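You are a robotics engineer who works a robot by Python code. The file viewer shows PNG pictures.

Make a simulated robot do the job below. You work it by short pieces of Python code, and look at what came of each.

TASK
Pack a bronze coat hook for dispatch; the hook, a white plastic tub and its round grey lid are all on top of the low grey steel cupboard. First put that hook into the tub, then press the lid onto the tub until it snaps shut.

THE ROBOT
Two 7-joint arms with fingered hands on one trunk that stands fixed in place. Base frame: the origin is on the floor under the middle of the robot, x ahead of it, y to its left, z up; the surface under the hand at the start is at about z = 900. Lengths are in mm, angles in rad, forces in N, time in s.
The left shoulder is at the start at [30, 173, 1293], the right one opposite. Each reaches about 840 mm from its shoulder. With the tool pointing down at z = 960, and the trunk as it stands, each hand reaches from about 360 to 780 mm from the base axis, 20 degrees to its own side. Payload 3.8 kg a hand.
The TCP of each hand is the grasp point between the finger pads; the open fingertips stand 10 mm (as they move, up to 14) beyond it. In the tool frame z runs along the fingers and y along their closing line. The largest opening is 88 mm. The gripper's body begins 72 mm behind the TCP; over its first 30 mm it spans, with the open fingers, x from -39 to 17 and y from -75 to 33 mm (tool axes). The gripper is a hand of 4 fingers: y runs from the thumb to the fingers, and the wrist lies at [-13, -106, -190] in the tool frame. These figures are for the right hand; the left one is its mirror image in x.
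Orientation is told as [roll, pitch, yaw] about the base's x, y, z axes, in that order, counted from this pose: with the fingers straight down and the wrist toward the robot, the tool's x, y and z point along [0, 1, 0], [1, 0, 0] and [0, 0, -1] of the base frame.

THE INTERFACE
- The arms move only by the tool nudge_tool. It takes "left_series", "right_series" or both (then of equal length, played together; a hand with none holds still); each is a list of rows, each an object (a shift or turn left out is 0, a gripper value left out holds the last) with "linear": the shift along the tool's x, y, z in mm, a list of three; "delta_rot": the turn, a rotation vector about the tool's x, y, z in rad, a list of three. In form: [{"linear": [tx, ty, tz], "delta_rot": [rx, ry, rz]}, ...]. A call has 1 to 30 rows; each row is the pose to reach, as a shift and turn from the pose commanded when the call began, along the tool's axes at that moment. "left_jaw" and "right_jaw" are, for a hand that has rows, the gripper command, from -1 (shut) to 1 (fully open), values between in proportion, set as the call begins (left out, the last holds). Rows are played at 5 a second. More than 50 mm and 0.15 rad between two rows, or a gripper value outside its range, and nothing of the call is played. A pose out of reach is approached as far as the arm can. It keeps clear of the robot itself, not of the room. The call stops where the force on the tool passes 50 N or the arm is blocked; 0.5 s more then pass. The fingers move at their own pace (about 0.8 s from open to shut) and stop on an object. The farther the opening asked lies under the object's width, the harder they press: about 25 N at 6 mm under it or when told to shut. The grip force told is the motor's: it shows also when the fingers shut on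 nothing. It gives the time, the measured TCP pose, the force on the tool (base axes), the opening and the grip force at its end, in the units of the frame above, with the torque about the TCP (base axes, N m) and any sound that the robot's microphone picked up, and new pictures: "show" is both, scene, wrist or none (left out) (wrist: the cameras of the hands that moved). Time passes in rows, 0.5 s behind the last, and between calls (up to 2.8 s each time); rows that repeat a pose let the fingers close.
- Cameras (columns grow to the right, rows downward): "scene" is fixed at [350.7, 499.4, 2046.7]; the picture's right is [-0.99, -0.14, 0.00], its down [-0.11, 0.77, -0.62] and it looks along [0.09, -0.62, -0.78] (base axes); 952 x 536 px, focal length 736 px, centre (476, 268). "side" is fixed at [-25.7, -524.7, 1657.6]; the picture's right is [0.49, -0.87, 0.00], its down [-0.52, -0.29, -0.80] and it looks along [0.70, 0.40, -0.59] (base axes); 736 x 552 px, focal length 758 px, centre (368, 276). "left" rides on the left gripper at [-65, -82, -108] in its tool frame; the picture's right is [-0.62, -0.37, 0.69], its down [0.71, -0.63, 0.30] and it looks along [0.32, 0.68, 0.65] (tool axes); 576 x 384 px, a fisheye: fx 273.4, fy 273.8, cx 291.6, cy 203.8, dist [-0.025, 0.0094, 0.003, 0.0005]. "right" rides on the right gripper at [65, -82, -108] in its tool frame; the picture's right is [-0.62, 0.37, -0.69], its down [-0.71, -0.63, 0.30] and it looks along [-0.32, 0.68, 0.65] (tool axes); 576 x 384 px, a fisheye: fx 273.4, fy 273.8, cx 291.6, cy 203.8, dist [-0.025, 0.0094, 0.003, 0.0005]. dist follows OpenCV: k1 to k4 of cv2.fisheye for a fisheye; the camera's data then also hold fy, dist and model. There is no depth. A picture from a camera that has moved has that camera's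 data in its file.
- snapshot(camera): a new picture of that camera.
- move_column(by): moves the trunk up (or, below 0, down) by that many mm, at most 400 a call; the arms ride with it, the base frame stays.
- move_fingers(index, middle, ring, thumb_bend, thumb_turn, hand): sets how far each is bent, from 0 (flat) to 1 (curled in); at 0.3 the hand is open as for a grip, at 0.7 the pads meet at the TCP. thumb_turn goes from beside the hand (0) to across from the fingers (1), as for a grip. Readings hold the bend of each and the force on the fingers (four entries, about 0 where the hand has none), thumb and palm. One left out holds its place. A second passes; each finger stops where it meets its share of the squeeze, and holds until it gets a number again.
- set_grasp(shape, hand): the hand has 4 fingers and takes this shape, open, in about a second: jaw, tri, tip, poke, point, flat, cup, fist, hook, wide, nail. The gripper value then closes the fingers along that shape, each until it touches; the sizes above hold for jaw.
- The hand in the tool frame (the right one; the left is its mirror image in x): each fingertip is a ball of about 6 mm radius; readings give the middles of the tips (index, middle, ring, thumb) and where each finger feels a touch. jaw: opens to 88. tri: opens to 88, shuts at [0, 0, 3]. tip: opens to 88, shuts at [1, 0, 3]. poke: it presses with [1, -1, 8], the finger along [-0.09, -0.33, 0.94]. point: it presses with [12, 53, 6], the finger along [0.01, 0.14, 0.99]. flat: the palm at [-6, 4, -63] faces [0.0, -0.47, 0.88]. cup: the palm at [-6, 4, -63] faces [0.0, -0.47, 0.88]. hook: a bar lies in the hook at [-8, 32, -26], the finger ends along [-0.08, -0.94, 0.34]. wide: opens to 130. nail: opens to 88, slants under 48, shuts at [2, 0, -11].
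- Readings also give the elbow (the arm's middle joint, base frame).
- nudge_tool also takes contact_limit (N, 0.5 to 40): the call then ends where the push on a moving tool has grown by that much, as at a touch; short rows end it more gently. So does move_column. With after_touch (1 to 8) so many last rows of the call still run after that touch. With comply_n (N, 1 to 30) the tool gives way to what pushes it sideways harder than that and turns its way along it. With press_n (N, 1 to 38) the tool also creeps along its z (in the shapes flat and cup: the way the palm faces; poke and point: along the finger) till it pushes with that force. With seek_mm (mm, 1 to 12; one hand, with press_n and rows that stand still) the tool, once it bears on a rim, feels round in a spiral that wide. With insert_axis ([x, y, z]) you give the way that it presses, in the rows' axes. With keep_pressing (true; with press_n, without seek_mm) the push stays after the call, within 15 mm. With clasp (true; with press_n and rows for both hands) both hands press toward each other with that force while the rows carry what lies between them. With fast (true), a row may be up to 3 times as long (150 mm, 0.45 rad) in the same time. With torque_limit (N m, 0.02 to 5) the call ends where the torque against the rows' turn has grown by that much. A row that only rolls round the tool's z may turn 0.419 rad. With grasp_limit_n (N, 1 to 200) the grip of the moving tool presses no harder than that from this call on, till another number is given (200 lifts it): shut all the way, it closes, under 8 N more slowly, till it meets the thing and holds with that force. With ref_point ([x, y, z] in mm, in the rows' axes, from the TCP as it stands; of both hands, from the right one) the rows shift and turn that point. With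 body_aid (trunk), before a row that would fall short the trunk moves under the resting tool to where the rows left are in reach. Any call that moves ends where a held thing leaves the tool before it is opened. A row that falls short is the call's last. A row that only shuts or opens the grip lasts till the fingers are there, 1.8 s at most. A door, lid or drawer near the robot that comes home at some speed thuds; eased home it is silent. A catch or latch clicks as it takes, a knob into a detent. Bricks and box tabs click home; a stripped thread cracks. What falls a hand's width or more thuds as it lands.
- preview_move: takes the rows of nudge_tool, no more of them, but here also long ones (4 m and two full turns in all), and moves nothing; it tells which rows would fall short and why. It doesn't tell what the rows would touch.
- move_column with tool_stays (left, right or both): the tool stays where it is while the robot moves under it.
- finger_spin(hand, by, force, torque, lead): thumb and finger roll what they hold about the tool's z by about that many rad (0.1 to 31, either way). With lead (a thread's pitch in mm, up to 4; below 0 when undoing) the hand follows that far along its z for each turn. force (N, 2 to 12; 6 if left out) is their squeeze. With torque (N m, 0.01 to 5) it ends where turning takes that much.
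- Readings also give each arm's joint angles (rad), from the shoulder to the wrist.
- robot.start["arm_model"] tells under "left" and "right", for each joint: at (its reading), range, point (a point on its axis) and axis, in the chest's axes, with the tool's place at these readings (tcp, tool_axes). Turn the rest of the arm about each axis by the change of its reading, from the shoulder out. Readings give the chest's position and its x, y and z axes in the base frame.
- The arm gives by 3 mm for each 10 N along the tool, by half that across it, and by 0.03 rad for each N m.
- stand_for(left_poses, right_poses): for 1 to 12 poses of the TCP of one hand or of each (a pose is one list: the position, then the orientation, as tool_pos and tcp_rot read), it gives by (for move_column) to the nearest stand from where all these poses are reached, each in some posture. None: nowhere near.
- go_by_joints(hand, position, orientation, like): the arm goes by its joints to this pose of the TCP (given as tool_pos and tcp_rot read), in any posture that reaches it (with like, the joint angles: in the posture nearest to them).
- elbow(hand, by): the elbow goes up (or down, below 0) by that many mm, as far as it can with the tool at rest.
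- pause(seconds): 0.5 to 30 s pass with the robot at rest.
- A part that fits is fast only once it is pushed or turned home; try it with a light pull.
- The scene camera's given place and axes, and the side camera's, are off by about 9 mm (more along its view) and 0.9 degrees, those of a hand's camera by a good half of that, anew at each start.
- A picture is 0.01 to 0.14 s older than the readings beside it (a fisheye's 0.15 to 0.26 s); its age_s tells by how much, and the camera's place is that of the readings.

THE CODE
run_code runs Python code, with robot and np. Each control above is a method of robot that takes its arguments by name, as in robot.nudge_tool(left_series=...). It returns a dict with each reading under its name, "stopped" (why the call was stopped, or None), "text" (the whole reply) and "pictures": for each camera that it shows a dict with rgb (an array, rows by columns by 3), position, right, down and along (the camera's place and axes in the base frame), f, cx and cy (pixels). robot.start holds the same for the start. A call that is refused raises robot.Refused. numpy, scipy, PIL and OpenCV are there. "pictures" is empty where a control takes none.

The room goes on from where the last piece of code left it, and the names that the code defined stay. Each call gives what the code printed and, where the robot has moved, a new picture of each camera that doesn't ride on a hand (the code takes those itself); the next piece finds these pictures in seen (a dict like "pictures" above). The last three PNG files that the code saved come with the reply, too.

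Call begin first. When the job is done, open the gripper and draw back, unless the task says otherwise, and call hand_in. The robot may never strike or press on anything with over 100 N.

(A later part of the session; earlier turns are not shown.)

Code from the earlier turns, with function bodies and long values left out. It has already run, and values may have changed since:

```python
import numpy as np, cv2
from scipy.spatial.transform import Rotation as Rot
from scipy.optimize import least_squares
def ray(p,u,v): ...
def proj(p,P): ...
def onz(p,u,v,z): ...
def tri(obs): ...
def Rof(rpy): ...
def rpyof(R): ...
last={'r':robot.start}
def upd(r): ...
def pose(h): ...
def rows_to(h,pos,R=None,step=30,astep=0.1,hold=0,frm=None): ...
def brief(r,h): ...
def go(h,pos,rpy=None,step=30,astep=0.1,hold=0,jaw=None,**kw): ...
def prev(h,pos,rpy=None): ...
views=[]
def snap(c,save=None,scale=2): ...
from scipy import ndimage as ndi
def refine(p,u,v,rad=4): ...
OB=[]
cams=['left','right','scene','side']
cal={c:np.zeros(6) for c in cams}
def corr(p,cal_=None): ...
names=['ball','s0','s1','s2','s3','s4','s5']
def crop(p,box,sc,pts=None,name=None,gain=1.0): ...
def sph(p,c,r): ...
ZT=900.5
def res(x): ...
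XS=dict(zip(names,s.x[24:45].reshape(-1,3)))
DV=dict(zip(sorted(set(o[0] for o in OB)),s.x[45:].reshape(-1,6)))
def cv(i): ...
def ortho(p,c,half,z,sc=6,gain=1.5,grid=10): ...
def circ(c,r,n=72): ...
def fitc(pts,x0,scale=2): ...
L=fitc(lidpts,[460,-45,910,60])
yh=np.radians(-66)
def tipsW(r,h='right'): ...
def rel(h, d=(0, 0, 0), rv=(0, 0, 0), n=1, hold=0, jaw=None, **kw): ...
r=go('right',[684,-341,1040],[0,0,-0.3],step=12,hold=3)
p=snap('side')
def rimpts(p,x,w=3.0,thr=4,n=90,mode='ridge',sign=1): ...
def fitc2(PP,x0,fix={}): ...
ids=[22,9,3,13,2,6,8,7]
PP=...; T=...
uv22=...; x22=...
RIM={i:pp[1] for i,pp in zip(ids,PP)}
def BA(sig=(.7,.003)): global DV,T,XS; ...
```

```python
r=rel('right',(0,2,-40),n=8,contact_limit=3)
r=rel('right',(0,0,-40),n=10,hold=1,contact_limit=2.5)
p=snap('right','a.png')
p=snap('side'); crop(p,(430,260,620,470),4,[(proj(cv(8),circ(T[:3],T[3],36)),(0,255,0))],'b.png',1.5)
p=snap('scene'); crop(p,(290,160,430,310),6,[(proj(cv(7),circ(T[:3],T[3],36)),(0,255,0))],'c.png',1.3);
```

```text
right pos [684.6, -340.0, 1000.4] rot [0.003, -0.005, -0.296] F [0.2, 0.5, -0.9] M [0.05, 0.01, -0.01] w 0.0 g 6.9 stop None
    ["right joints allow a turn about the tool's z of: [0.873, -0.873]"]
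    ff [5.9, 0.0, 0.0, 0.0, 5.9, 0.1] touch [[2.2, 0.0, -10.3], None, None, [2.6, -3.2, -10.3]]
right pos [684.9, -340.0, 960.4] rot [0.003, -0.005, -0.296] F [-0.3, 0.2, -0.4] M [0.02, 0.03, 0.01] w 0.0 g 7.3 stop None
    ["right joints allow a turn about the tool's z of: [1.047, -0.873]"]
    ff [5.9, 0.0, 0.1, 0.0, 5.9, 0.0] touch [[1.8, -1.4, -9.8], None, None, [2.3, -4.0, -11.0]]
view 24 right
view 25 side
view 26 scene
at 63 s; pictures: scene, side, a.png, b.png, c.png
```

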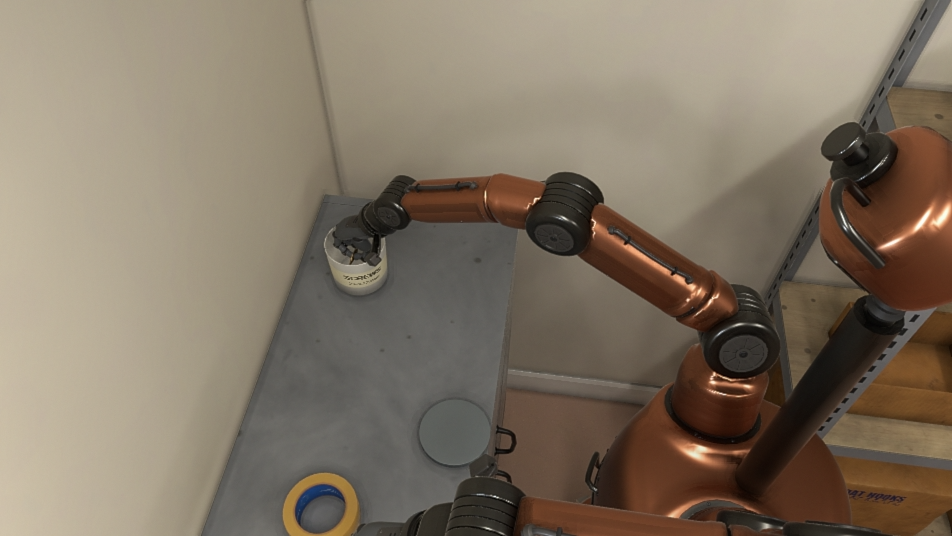

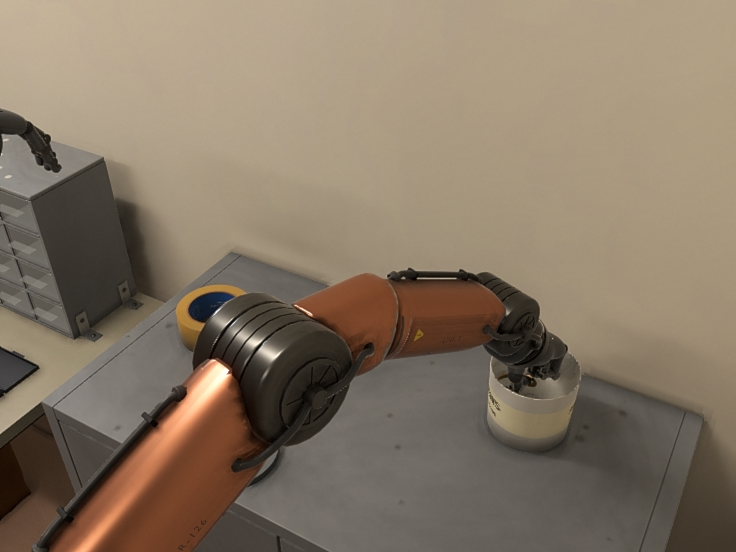

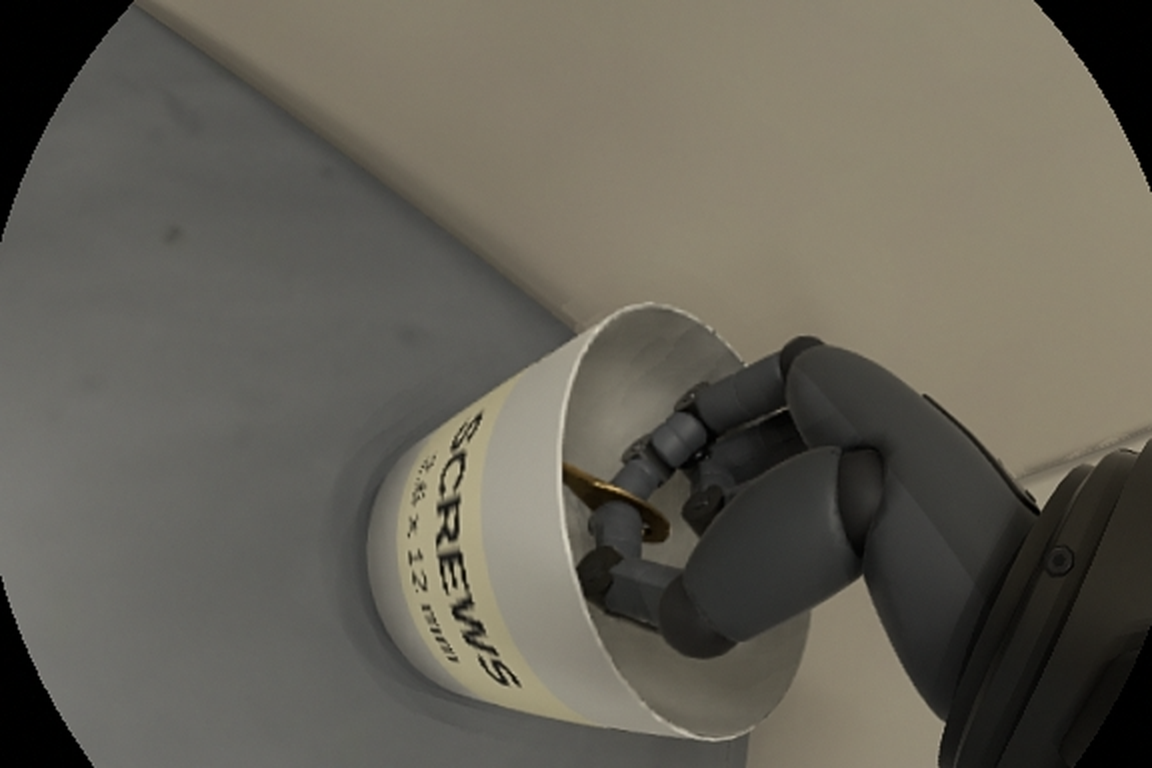

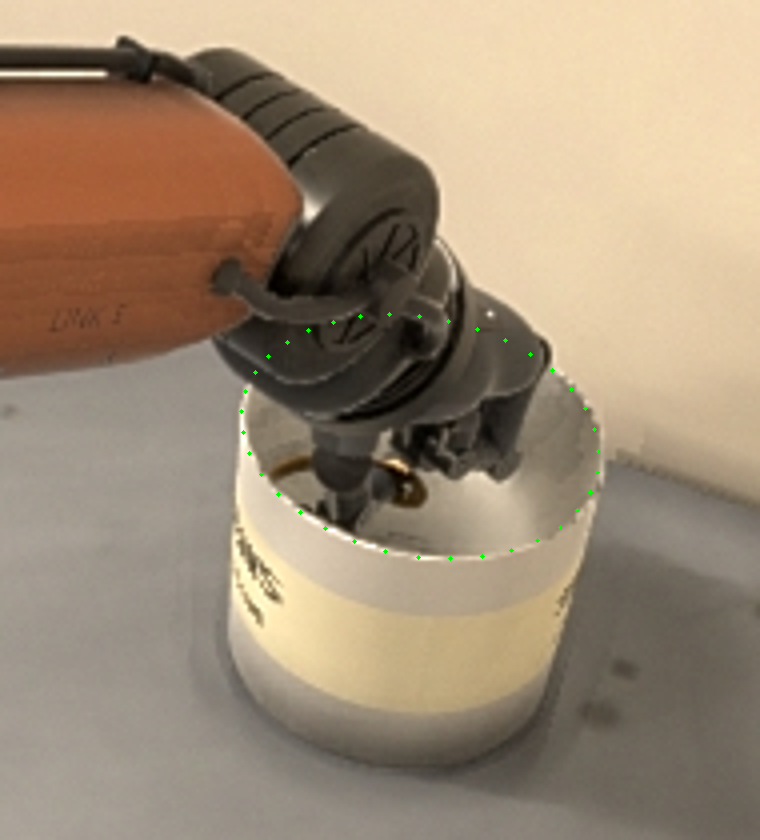

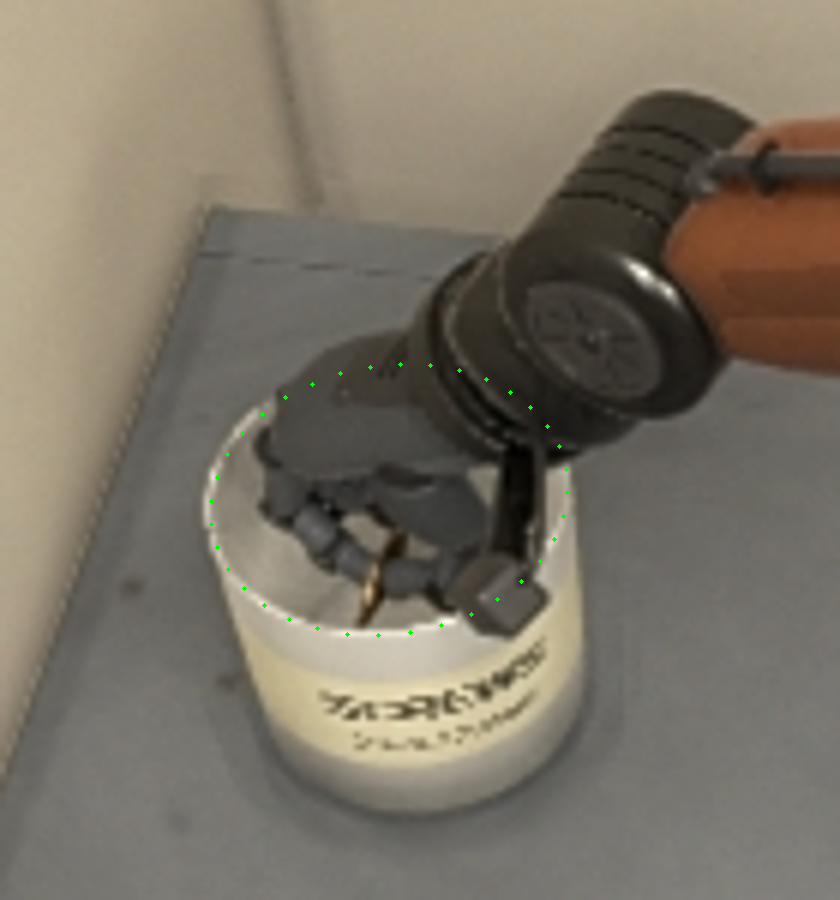

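```python
r=rel('right',(2,-1.5,-26),n=10,hold=1,contact_limit=2)
p=snap('side'); crop(p,(430,260,620,470),4,[(proj(cv(8),circ(T[:3],T[3],36)),(0,255,0))],'b.png',1.5)
if r['stopped'] is None:
    r=rel('right',hold=5,jaw=-0.62)
    p=snap('right','a.png')
```

```text
right pos [686.6, -340.0, 934.8] rot [0.003, -0.005, -0.296] F [0.6, 0.9, 0.1] M [-0.03, -0.01, -0.02] w 0.0 g 7.0 stop None
    ["right joints allow a turn about the tool's z of: [0.873, -0.873]"]
    ff [5.3, 0.0, 0.0, 0.1, 5.1, 0.0] touch [[3.1, -1.6, -10.5], None, None, [3.0, -2.8, -11.7]]
view 27 side
right pos [686.5, -339.8, 934.9] rot [0.003, -0.005, -0.296] F [0.3, -0.5, 0.5] M [0.03, -0.01, 0.0] w 17.1 g 0.1 stop None
    ["right joints allow a turn about the tool's z of: [0.873, -0.873]"]
    ff [0.0, 0.1, 0.0, 0.0, 0.0, 0.1] touch None
view 28 right
at 67 s; pictures: scene, side, b.png, a.png
```

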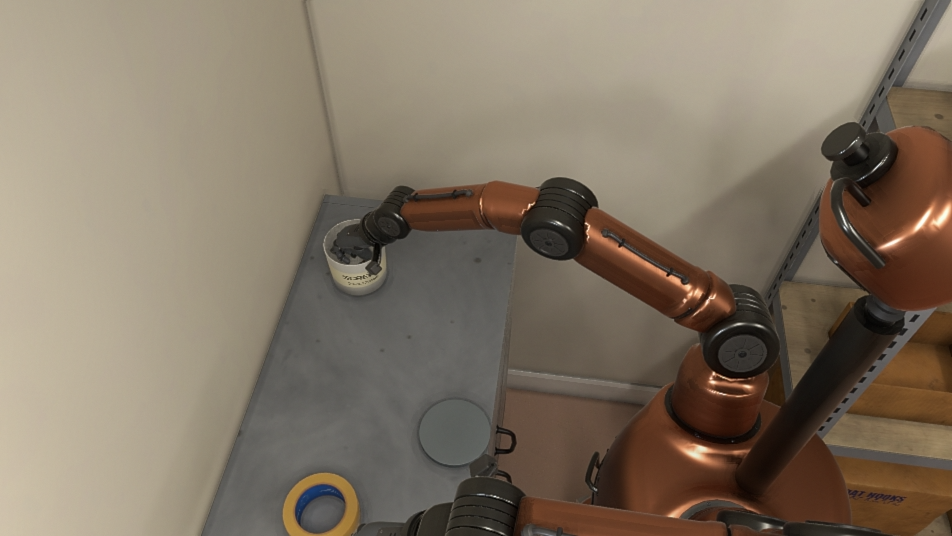

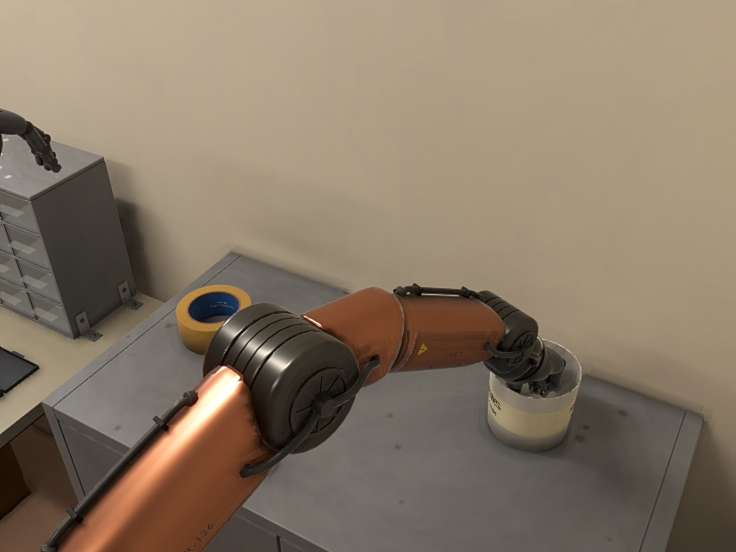

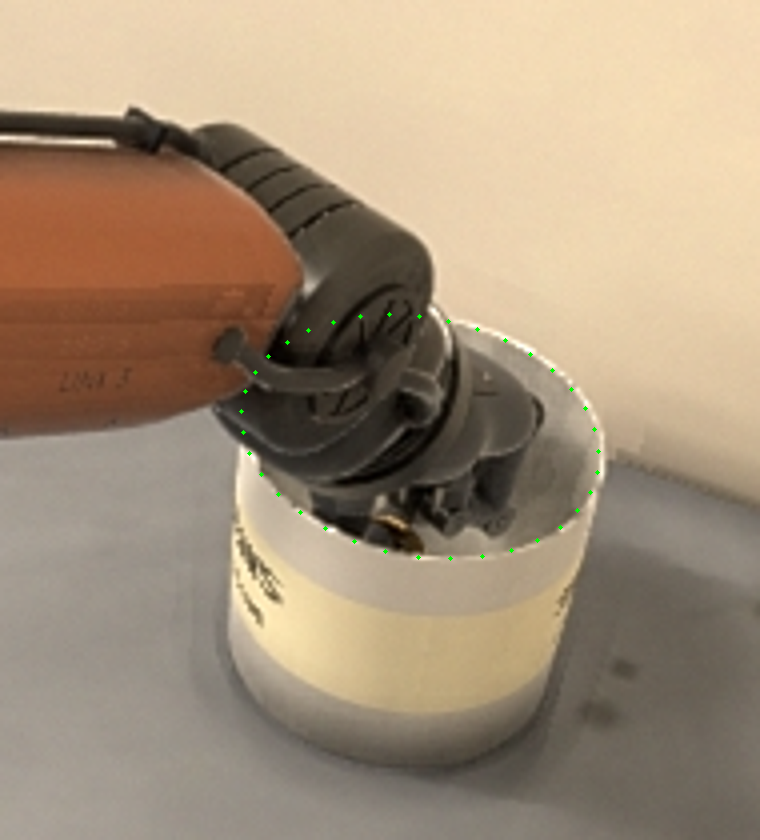

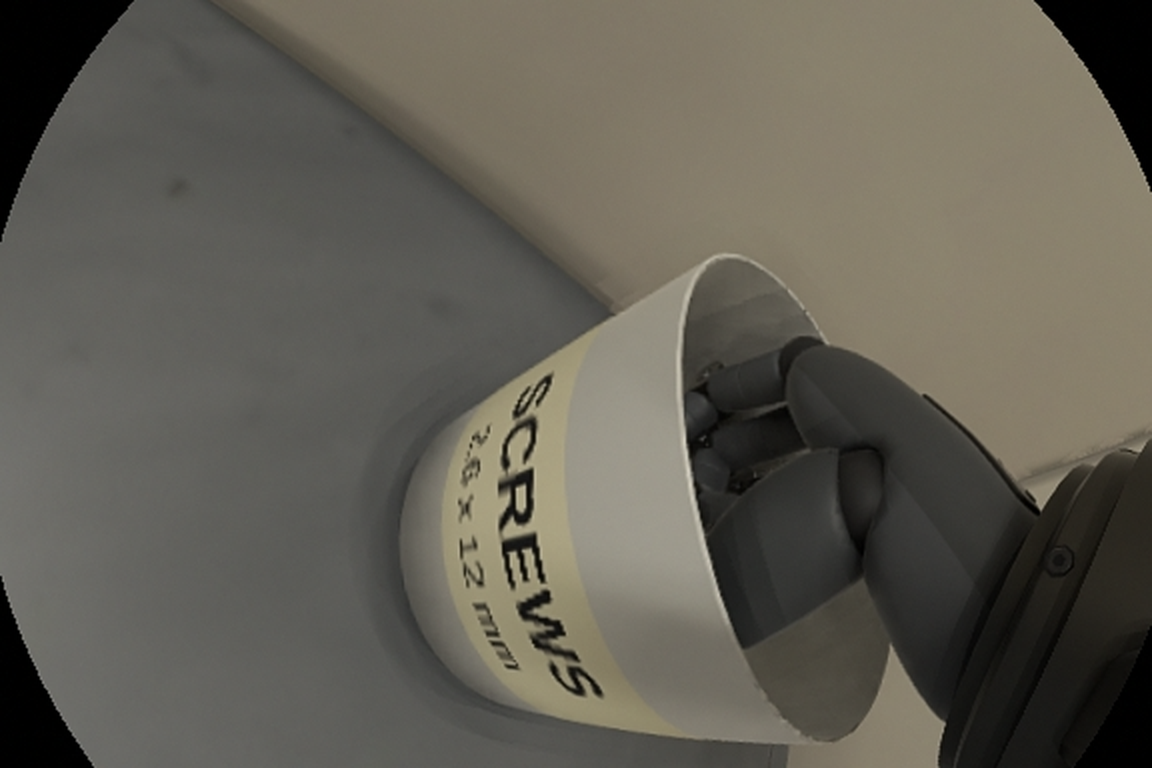

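```python
r=rel('right',(0,0,100),n=12,hold=2)
p=snap('right','a.png')
r=go('right',[705,-365,1100],[0,0,-0.3],step=15,hold=3)
p=snap('right','b.png')
```

```text
right pos [686.1, -341.3, 1033.6] rot [0.003, -0.005, -0.296] F [-0.7, 0.0, -0.6] M [0.0, 0.01, 0.02] w 17.1 g 0.1 stop None
    ["right joints allow a turn about the tool's z of: [0.873, -0.698]"]
    ff [0.0, 0.0, 0.1, 0.0, 0.0, 0.0] touch None
view 29 right
right pos [703.8, -364.3, 1098.3] rot [-0.002, 0.001, -0.305] F [-0.5, -0.6, 1.1] M [-0.04, 0.01, -0.01] w 17.1 g 0.0 stop None
    ["right joints allow a turn about the tool's z of: [0.175, 0.0]"]
view 30 right
at 72 s; pictures: scene, side, a.png, b.png
```

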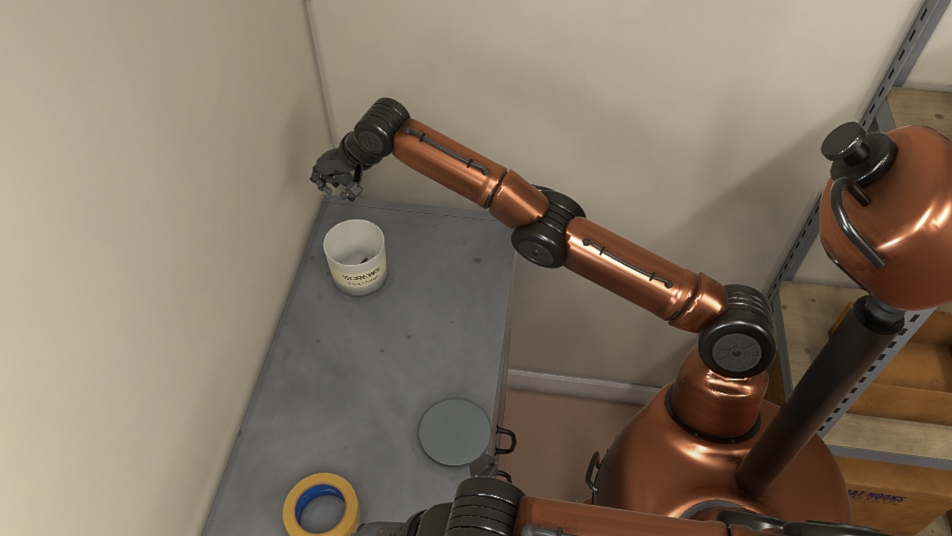

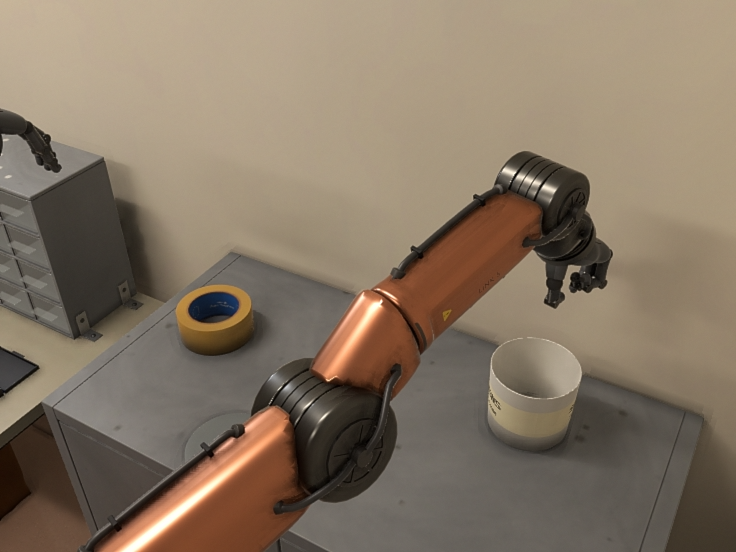

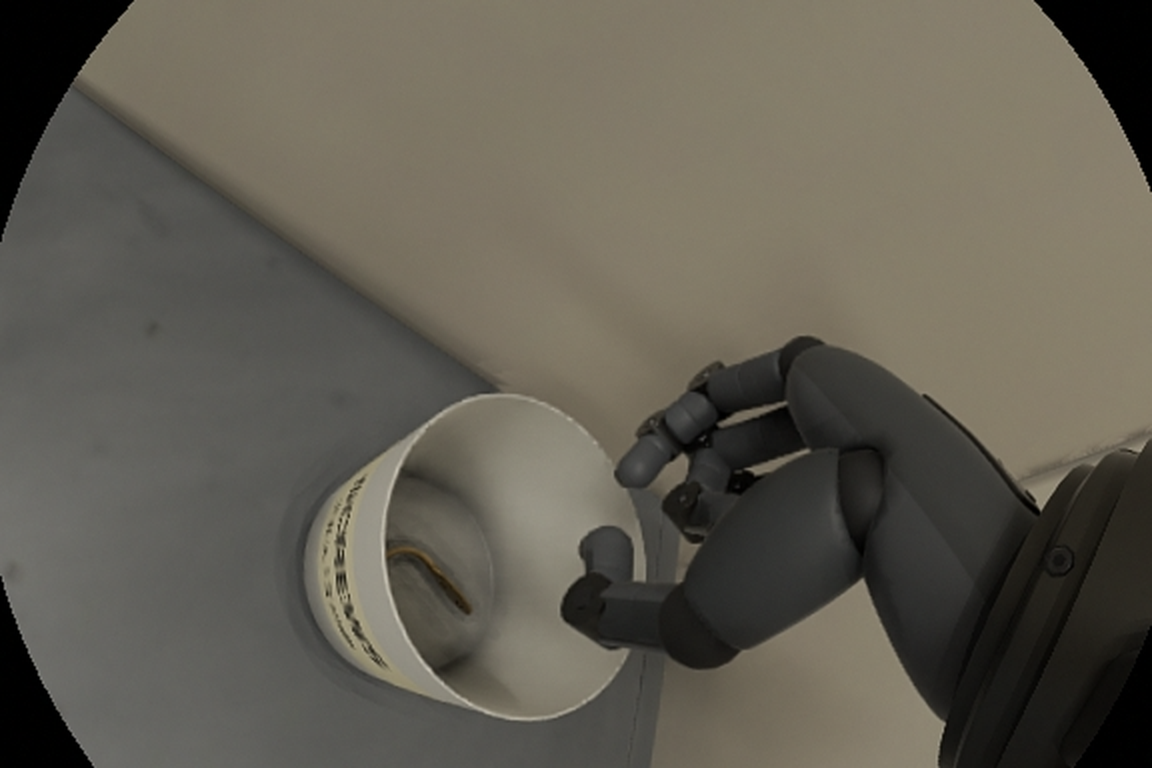

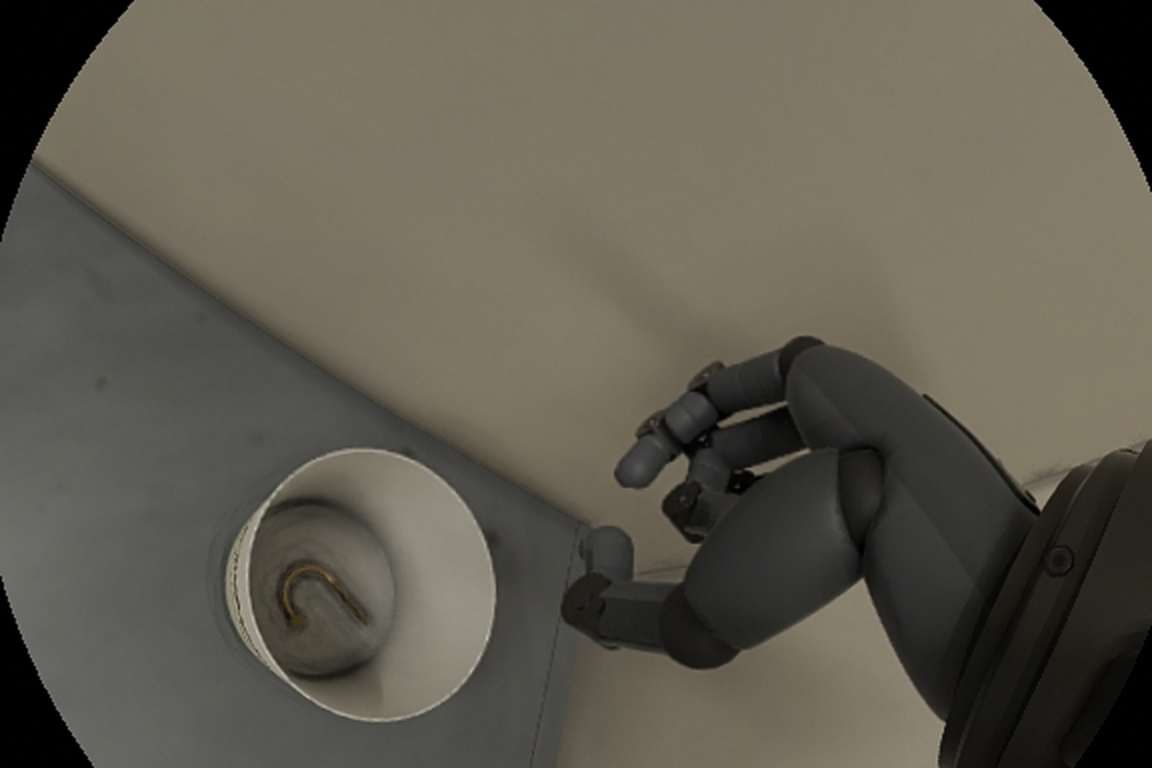

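```python
snap('scene');snap('side')
def cvs(i):
    p=views[i]
    j={'scene':7,'side':8}.get(p['cam'],i)
    return corr(p,{p['cam']:cal[p['cam']]+DV.get(j,0)})
for i in (7,31,8,32,22,29,30):
    x=T.copy()
    if i in(22,29): x=np.array([681,-349,T[2],55.5])
    for it in range(3):
        pp=corr(views[i]) if views[i]['cam']=='right' else cvs(i)
        uv=rimpts(pp,x,w=4 if it==0 else 2.5)
        import io,contextlib
        with contextlib.redirect_stdout(io.StringIO()): x=fitc2([(pp,uv)],x,{2:T[2]})
    print(i,views[i]['cam'],x.round(1),len(uv))
go('right',[600,-250,1080],[0,0,0],step=25)
prev('right',[446,-40,1000],[0,0,0]);prev('right',[446,-40,897],[0,0,0])
go('right',[480,-80,1020],[0,0,0],step=25)
r=upd(robot.set_grasp(shape='wide',hand='right')); print(r['right_fingertips'],r['right_width'],r['right_bend'])
snap('right','a.png');
```

```text
view 31 scene
view 32 side
7 scene [ 678.4 -345.4  999.8   54.1] 51
31 scene [ 680.2 -345.2  999.8   54.4] 62
8 side [ 679.  -345.8  999.8   54.8] 77
32 side [ 680.7 -346.   999.8   54.8] 77
22 right [ 680.5 -349.2  999.8   55.8] 64
29 right [ 680.3 -347.3  999.8   55.4] 68
30 right [ 681.  -347.4  999.8   55. ] 85
right pos [703.0, -361.6, 1100.4] rot [-0.003, 0.001, -0.297] F [-0.5, -0.4, 1.5] M [0.0, -0.01, -0.03] w 17.1 g 0.1 stop None
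    ['right hand out of reach, approached as far as the arm can: row 1 (row 1: joint 4 at its end (1 is at the shoulder); short by 16.0 mm and 0.035 rad)', "right joints allow a turn about the tool's z of: [0.349, -0.175]"]
right hand would fall short: row 1, 2, 3, 4, 5, 6, 7, 8, 9, 10 (row 1: joint 4 at its end (1 is at the shoulder); short by 42.0 mm and 0.035 rad; another posture of the arm reaches the last pose; with body_aid the robot looks for a place from which the rows are in reach)
right fingertips at the last pose, as now bent (base frame): [[457.0, -38.0, 1010.0], [440.0, -48.0, 1039.0], [437.0, -61.0, 1047.0], [428.0, -38.0, 1012.0]]
right hand would fall short: row 1, 2, 3, 4, 5, 6, 7, 8, 9, 10, 11 (row 1: joint 4 at its end (1 is at the shoulder); short by 41.0 mm and 0.017 rad; another posture of the arm reaches the last pose; with body_aid the robot looks for a place from which the rows are in reach)
right fingertips at the last pose, as now bent (base frame): [[457.0, -38.0, 907.0], [440.0, -48.0, 936.0], [437.0, -61.0, 944.0], [428.0, -38.0, 909.0]]
right pos [703.1, -359.8, 1100.7] rot [0.0, 0.002, -0.289] F [0.3, -0.1, 0.2] M [0.0, -0.03, -0.03] w 17.1 g 0.0 stop None
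    ['right hand out of reach, approached as far as the arm can: row 1 (row 1: joint 4 at its end (1 is at the shoulder); short by 24.0 mm and 0.017 rad)', "right joints allow a turn about the tool's z of: [0.349, -0.175]"]
[[5.4, 68.5, -11.9], [-9.1, 68.3, -10.7], [-22.2, 66.9, -10.9], [-0.6, -70.0, -10.9]] 128.7 [0.14, 0.16, 0.16, 0.0, 1.0]
view 33 right
at 74 s; pictures: scene, side, a.png
```

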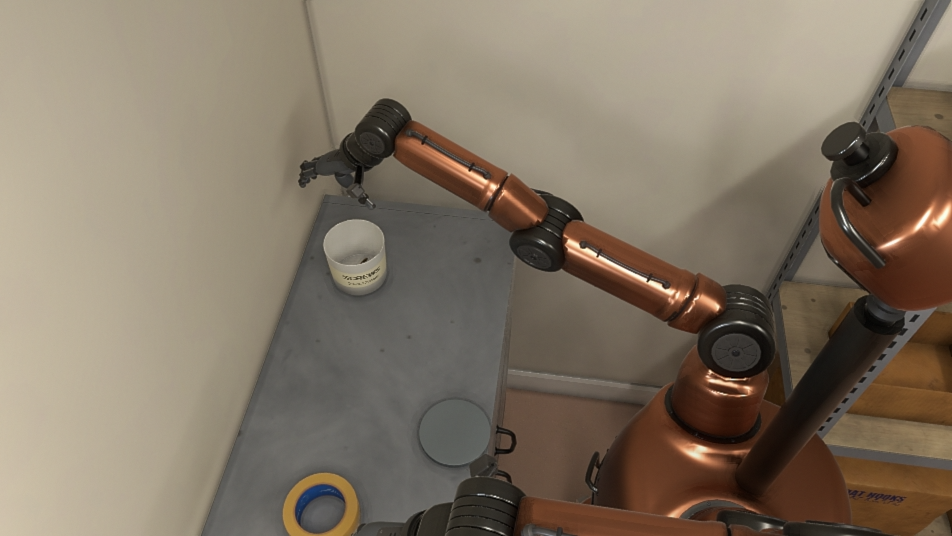

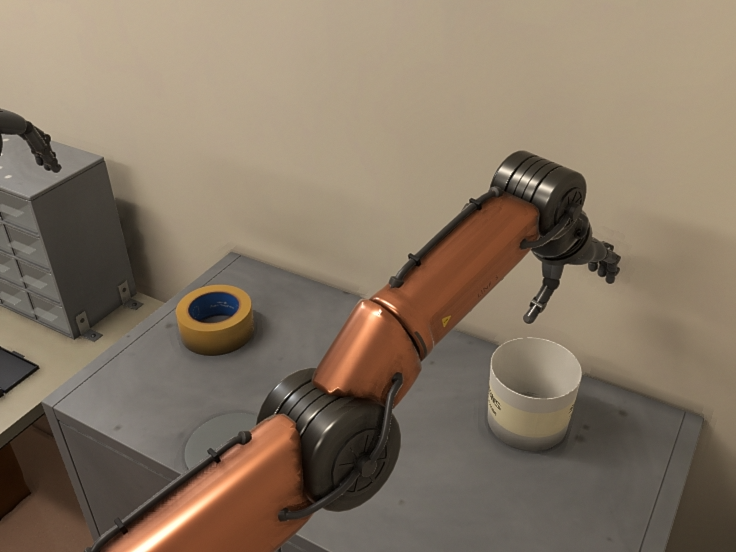

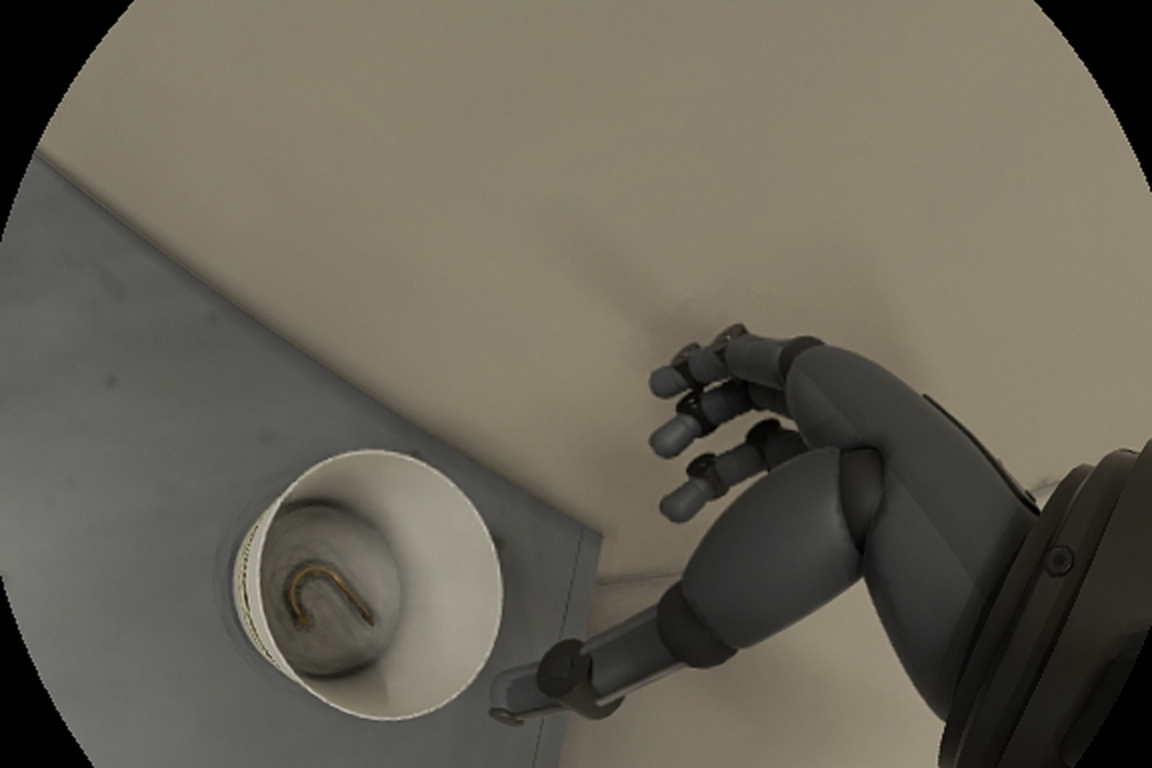

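```python
r=last['r']; print(r['right_joint angles'],r['right_elbow'],r['right_contact_force'],r['right_finger forces'])
print('back edge',[onz(corr(views[33]),u/2,v/2,900.5).round() for u,v in [(200,290),(400,415),(598,535)]])
for d in [(-20,7,0),(-20,7,-10),(-20,7,20),(0,0,-20),(-40,14,-15)]:
    p0,_=pose('right'); print(d); prev('right',p0+np.array(d))
```

```text
[0.159, 1.176, -0.569, 0.021, 0.204, 1.222, -0.005] [333.7, -269.6, 1172.2] [-0.4, 0.1, 1.2] [0.0, 0.1, 0.0, 0.0, 0.1, 0.0]
back edge [array([ 800., -199.,  900.]), array([ 806., -354.,  900.]), array([ 803., -543.,  900.])]
(-20, 7, 0)
right hand would fall short: row 1 (row 1: joint 4 at its end (1 is at the shoulder); short by 21.0 mm and 0.0 rad; another posture of the arm reaches the last pose; with body_aid the robot looks for a place from which the rows are in reach)
right fingertips at the last pose, as now bent (base frame): [[749.0, -368.0, 1112.0], [745.0, -381.0, 1111.0], [739.0, -394.0, 1111.0], [614.0, -334.0, 1112.0]]
(-20, 7, -10)
right hand would fall short: row 1 (row 1: joint 4 at its end (1 is at the shoulder); short by 23.0 mm and 0.0 rad; another posture of the arm reaches the last pose; with body_aid the robot looks for a place from which the rows are in reach)
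right fingertips at the last pose, as now bent (base frame): [[749.0, -368.0, 1102.0], [745.0, -381.0, 1101.0], [739.0, -394.0, 1101.0], [614.0, -334.0, 1102.0]]
(-20, 7, 20)
right hand would fall short: row 1 (row 1: joint 4 at its end (1 is at the shoulder); short by 27.0 mm and 0.0 rad; another posture of the arm reaches the last pose; with body_aid the robot looks for a place from which the rows are in reach)
right fingertips at the last pose, as now bent (base frame): [[749.0, -368.0, 1132.0], [745.0, -381.0, 1131.0], [739.0, -394.0, 1131.0], [614.0, -334.0, 1132.0]]
(0, 0, -20)
right hand would fall short: row 1 (row 1: joint 4 at its end (1 is at the shoulder); short by 11.0 mm and 0.0 rad; another posture of the arm reaches the last pose; with body_aid the robot looks for a place from which the rows are in reach)
right fingertips at the last pose, as now bent (base frame): [[769.0, -375.0, 1092.0], [765.0, -388.0, 1091.0], [759.0, -401.0, 1091.0], [634.0, -341.0, 1091.0]]
(-40, 14, -15)
right hand would fall short: row 1 (row 1: joint 4 at its end (1 is at the shoulder); short by 45.0 mm and 0.0 rad; another posture of the arm reaches the last pose; with body_aid the robot looks for a place from which the rows are in reach)
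right fingertips at the last pose, as now bent (base frame): [[729.0, -361.0, 1097.0], [725.0, -374.0, 1096.0], [719.0, -387.0, 1096.0], [594.0, -327.0, 1097.0]]
at 74 s; pictures: scene, side
```

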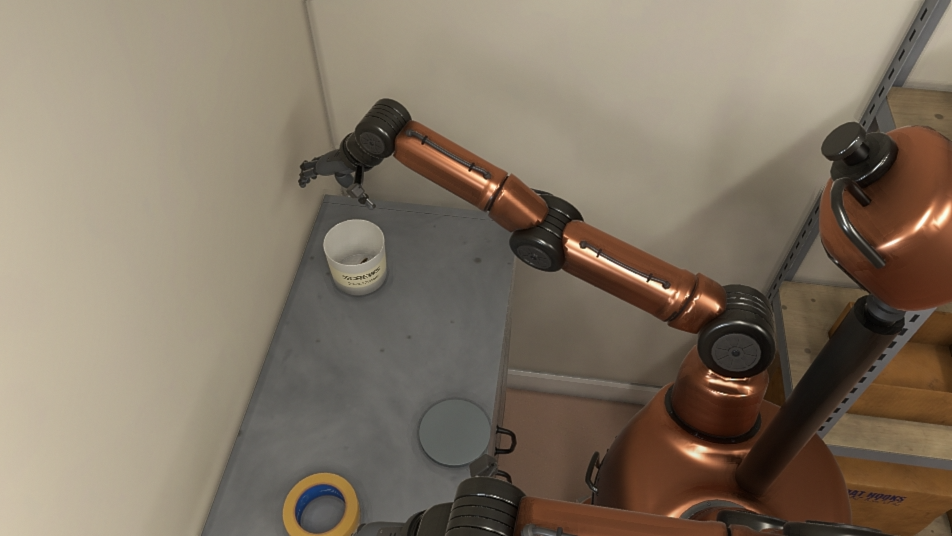

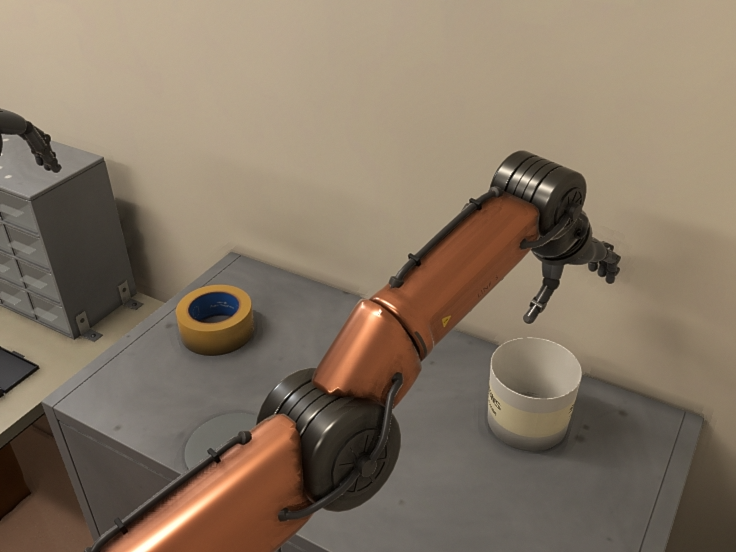

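```python
AM=robot.start['arm_model']['right']
def fk(q,chest):
    R=np.eye(3);t=np.zeros(3);pts=[]
    for qi,a0,pt,ax in zip(q,AM['at'],AM['point'],AM['axis']):
        pt=np.array(pt);ax=np.array(ax);pts.append(R@pt+t+chest)
        Ri=Rot.from_rotvec(ax/np.linalg.norm(ax)*(qi-a0)).as_matrix()
        t=t+R@(pt-Ri@pt);R=R@Ri
    return R@np.array(AM['tcp'])+t+chest,R@np.array(AM['tool_axes']).T,np.array(pts)
r=last['r'];q0=np.array(r['right_joint angles']);ch=np.array(r['chest position'])
print(fk(q0,ch)[0],rpyof(fk(q0,ch)[1]),r['right_tool_pos'])
def ik(pos,rpy,qs,qref,ch):
    Rt=Rof(rpy)
    def f(q):
        p,R,_=fk(q,ch); return np.r_[p-pos,300*Rot.from_matrix(R@Rt.T).as_rotvec(),2*(q-qref)]
    return least_squares(f,qs).x
tgt=np.array([630,-320,1120.]);trpy=[0,0,-0.25]
qs=q0+np.array([0,-.4,0,1.0,0,-.5,0]); q1=ik(tgt,trpy,qs,qs,ch); print(q1.round(3))
for a in np.linspace(0,1,9):
    p,R,pts=fk(q0+(q1-q0)*a,ch); print(p.round(),rpyof(R).round(2),'fingers',(p+R@[0,80,-10]).round(),'elbow',pts[3].round())
```

```text
[ 702.21569924 -360.4607597  1101.07588892] [-0.00250614  0.00080001 -0.28750404] [703.1, -359.7, 1100.5]
[-0.241  0.606 -0.603  1.203 -0.003  0.682 -0.01 ]
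[ 702. -360. 1101.] [-0.    0.   -0.29] fingers [ 779. -383. 1111.] elbow [ 332. -270. 1171.]
[ 703. -361. 1110.] [-0.01 -0.   -0.3 ] fingers [ 780. -385. 1121.] elbow [ 328. -263. 1197.]
[ 702. -361. 1118.] [-0.01 -0.01 -0.31] fingers [ 778. -385. 1129.] elbow [ 321. -255. 1222.]
[ 696. -359. 1124.] [-0.02 -0.01 -0.31] fingers [ 773. -384. 1134.] elbow [ 312. -249. 1246.]
[ 688. -356. 1127.] [-0.02 -0.01 -0.31] fingers [ 765. -380. 1138.] elbow [ 300. -243. 1269.]
[ 678. -350. 1129.] [-0.02 -0.01 -0.3 ] fingers [ 754. -374. 1140.] elbow [ 287. -238. 1291.]
[ 664. -342. 1128.] [-0.01 -0.01 -0.29] fingers [ 741. -365. 1139.] elbow [ 272. -234. 1312.]
[ 648. -332. 1125.] [-0.01 -0.   -0.27] fingers [ 725. -354. 1135.] elbow [ 255. -231. 1330.]
[ 630. -320. 1120.] [ 0.    0.   -0.25] fingers [ 708. -340. 1130.] elbow [ 237. -230. 1347.]
at 74 s; pictures: none, as the robot has not moved
```

```python
r=upd(robot.go_by_joints(hand='right',position=tgt.tolist(),orientation=trpy,like=q1.tolist())); brief(r,'right'); print(r['right_joint angles'],r['right_elbow'],r['chest position'])
_go=go
def go(*a,**k):
    r=_go(*a,**k)
    if 'out of reach' in r['text']: raise RuntimeError('fell short')
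    return r
prev('right',[446,-40,1000],[0,0,0]);prev('right',[446,-40,897],[0,0,0]);
```

```text
right pos [629.8, -320.2, 1119.8] rot [-0.003, -0.002, -0.249] F [-0.2, -0.1, -0.4] M [-0.03, -0.06, 0.0] w 129.3 g 0.2 stop None
[-0.244, 0.602, -0.604, 1.208, -0.007, 0.677, -0.009] [235.0, -227.0, 1347.4] [0.5, 0.0, 1103.4]
every row is in reach
right fingertips at the last pose, as now bent (base frame): [[517.0, -34.0, 1013.0], [517.0, -48.0, 1012.0], [517.0, -62.0, 1015.0], [375.0, -39.0, 1014.0]]
every row is in reach
right fingertips at the last pose, as now bent (base frame): [[517.0, -34.0, 910.0], [517.0, -48.0, 909.0], [517.0, -62.0, 912.0], [375.0, -39.0, 911.0]]
at 76 s; pictures: scene, side
```

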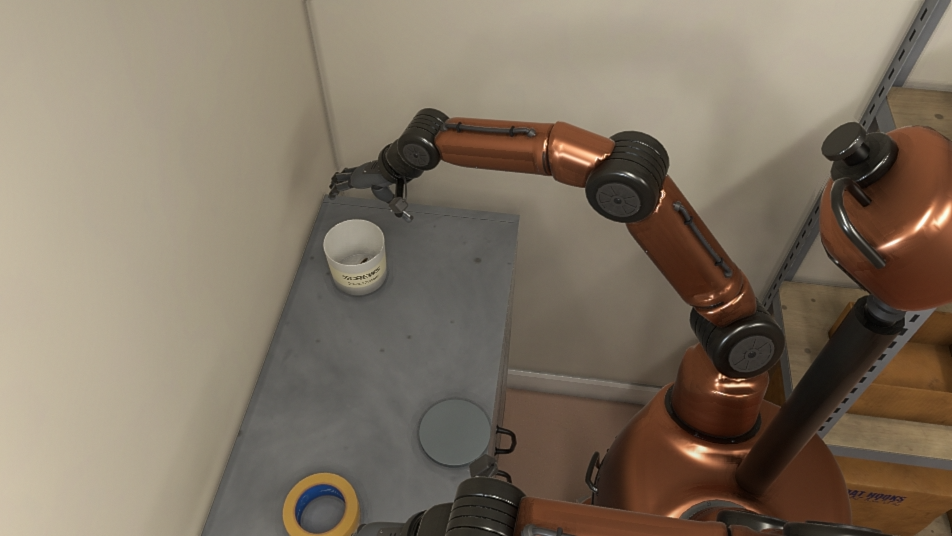

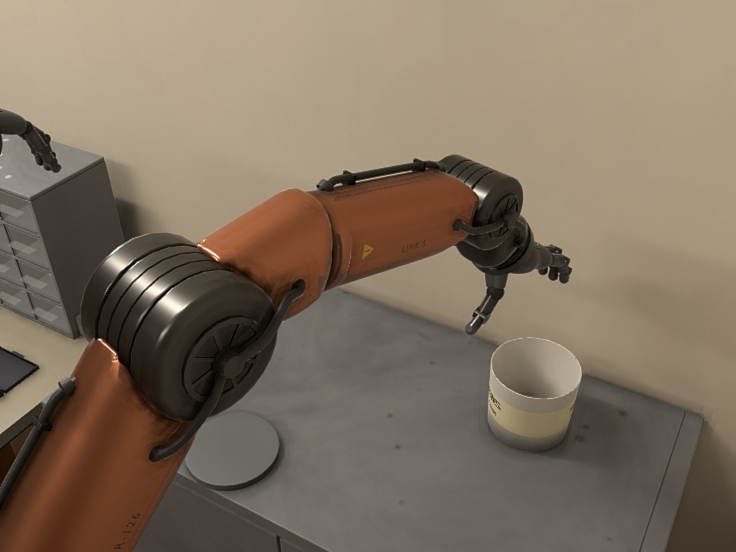

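```python
go('right',[470,-80,1020],[0,0,0.2],step=25)
r=go('right',[446,-37,935],[0,0,0.2],step=12,hold=3,jaw=1); print(r['right_fingertips'],r['right_elbow'],r['chest position'],r['right_joint angles'])
p=snap('right'); q=corr(p); Tw=tipsW(r); print(Tw.round(1))
low=Tw.copy(); low[:,2]=909
crop(p,(130,100,430,384),4,[(sph(q,t,6),(0,255,0)) for t in Tw]+[(sph(q,t,6),(255,0,0)) for t in low]+[(proj(q,circ(L[:3],L[3])),(0,0,255))],'a.png',1.6);
```

```text
right pos [469.8, -79.7, 1020.7] rot [-0.001, 0.0, 0.203] F [-0.2, 0.1, 1.2] M [0.0, 0.0, 0.0] w 129.3 g 0.1 stop None
    ["right joints allow a turn about the tool's z of: [3.491, -3.491]"]
right pos [447.1, -35.5, 935.1] rot [0.001, 0.0, 0.194] F [0.1, 0.1, -0.1] M [-0.04, 0.01, 0.0] w 129.3 g 0.1 stop None
    ["right joints allow a turn about the tool's z of: [3.491, -0.524]"]
[[5.1, 71.1, -11.8], [-8.3, 71.4, -11.1], [-22.9, 70.9, -13.4], [-0.8, -71.4, -13.0]] [183.2, -90.4, 1376.5] [0.6, 0.0, 1103.4] [-0.955, 0.709, -0.74, 2.248, -0.145, -0.195, 0.314]
view 34 right
[[515.9 -16.8 946.9]
 [518.8 -29.9 946.2]
 [521.1 -44.3 948.5]
 [377.2 -50.1 948.1]]
at 82 s; pictures: scene, side, a.png
```

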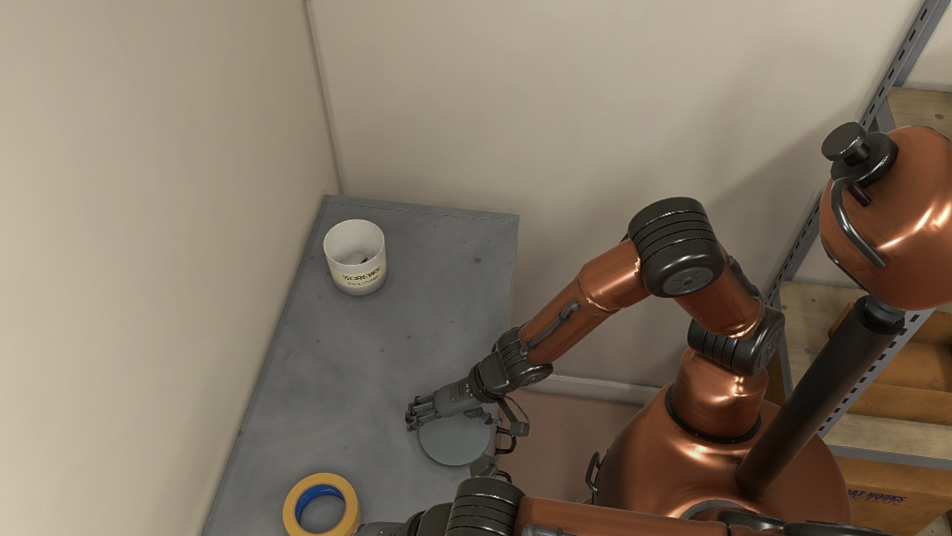

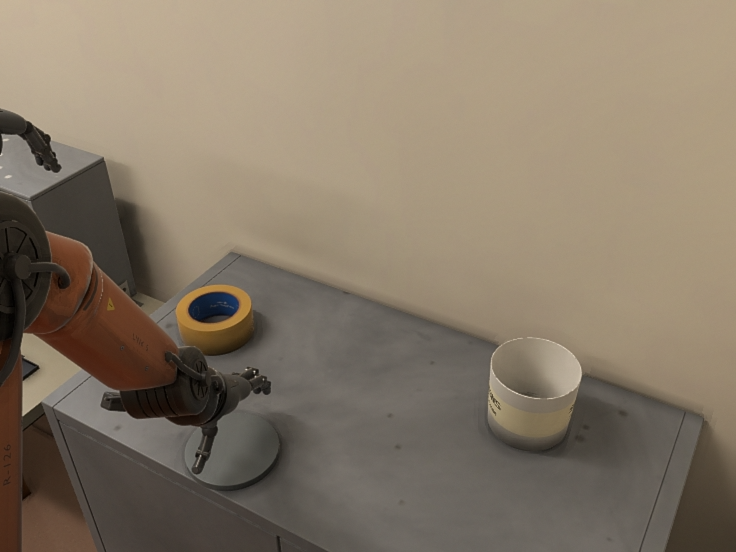

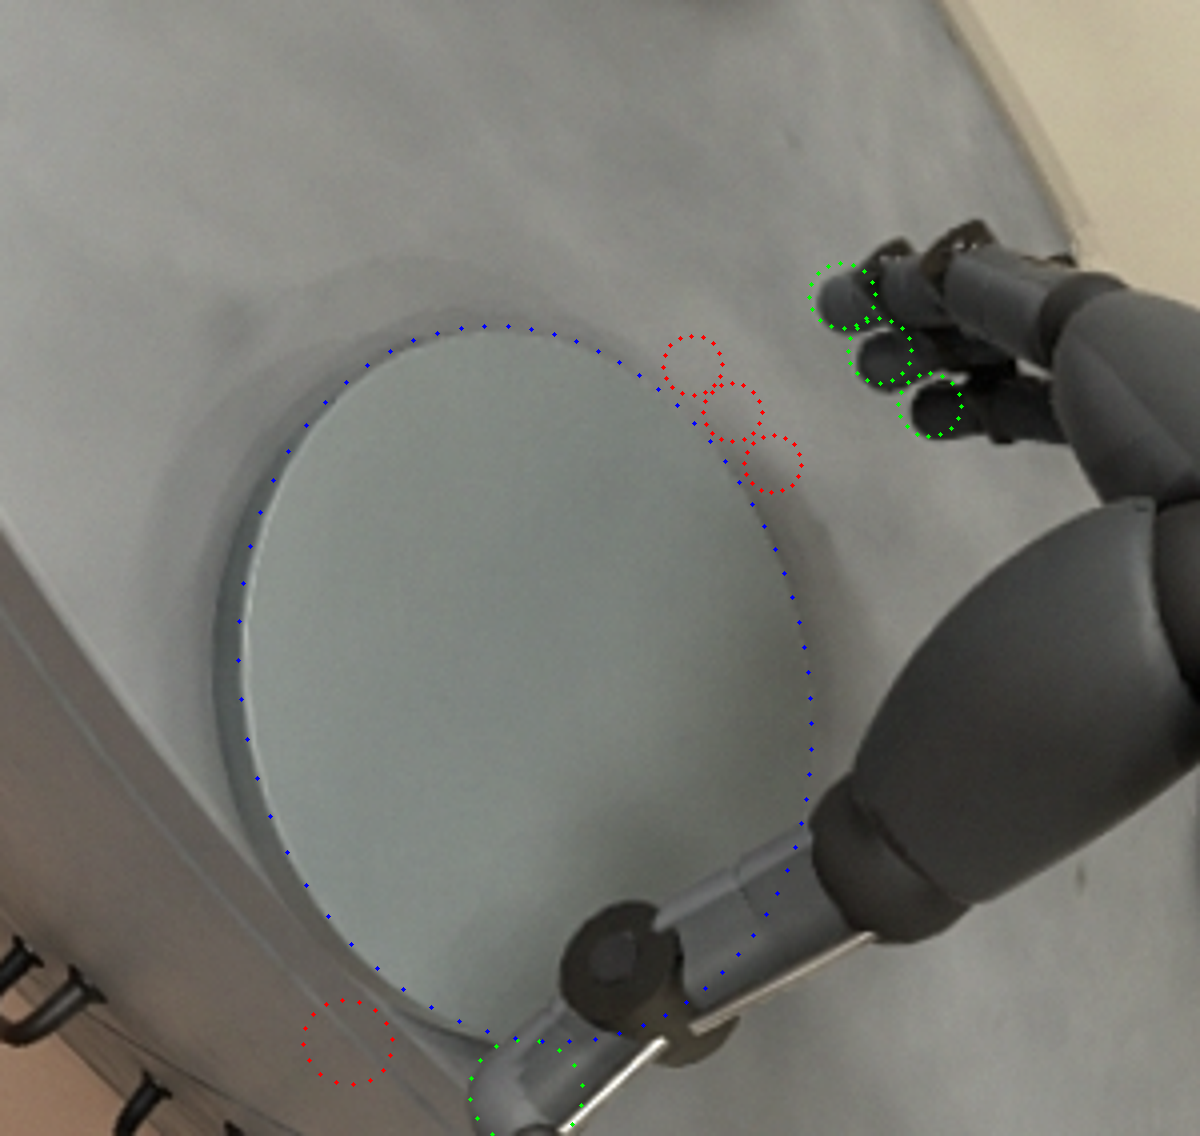

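```python
r=rel('right',(-1.8,0,-18),n=4,hold=1)
r=rel('right',(0,0,-17),n=9,hold=1,contact_limit=2.5)
p=snap('right'); q=corr(p); Tw=tipsW(r); print(Tw.round(1))
crop(p,(130,100,430,384),4,[(sph(q,t,6),(0,255,0)) for t in Tw]+[(proj(q,circ(L[:3],L[3])),(0,0,255)),(proj(q,circ([L[0],L[1],ZT],L[3])),(255,0,0))],'a.png',1.6);
```

```text
right pos [444.3, -34.4, 917.5] rot [0.001, 0.0, 0.194] F [-0.3, -0.2, 0.3] M [-0.01, -0.01, 0.0] w 129.3 g 0.1 stop None
    ["right joints allow a turn about the tool's z of: [3.665, -0.524]"]
    ff [0.0, 0.0, 0.0, 0.1, 0.1, 0.1] touch None
right pos [446.5, -35.7, 900.4] rot [0.001, 0.001, 0.194] F [-0.3, -0.9, 0.2] M [0.01, 0.04, -0.01] w 129.3 g 0.0 stop None
    ["right joints allow a turn about the tool's z of: [3.665, -0.698]"]
    ff [0.0, 0.0, 0.0, 0.0, 0.1, 0.1] touch None
view 35 right
[[515.3 -17.  912.1]
 [518.2 -30.1 911.4]
 [520.5 -44.5 913.7]
 [376.6 -50.3 913.5]]
at 85 s; pictures: scene, side, a.png
```

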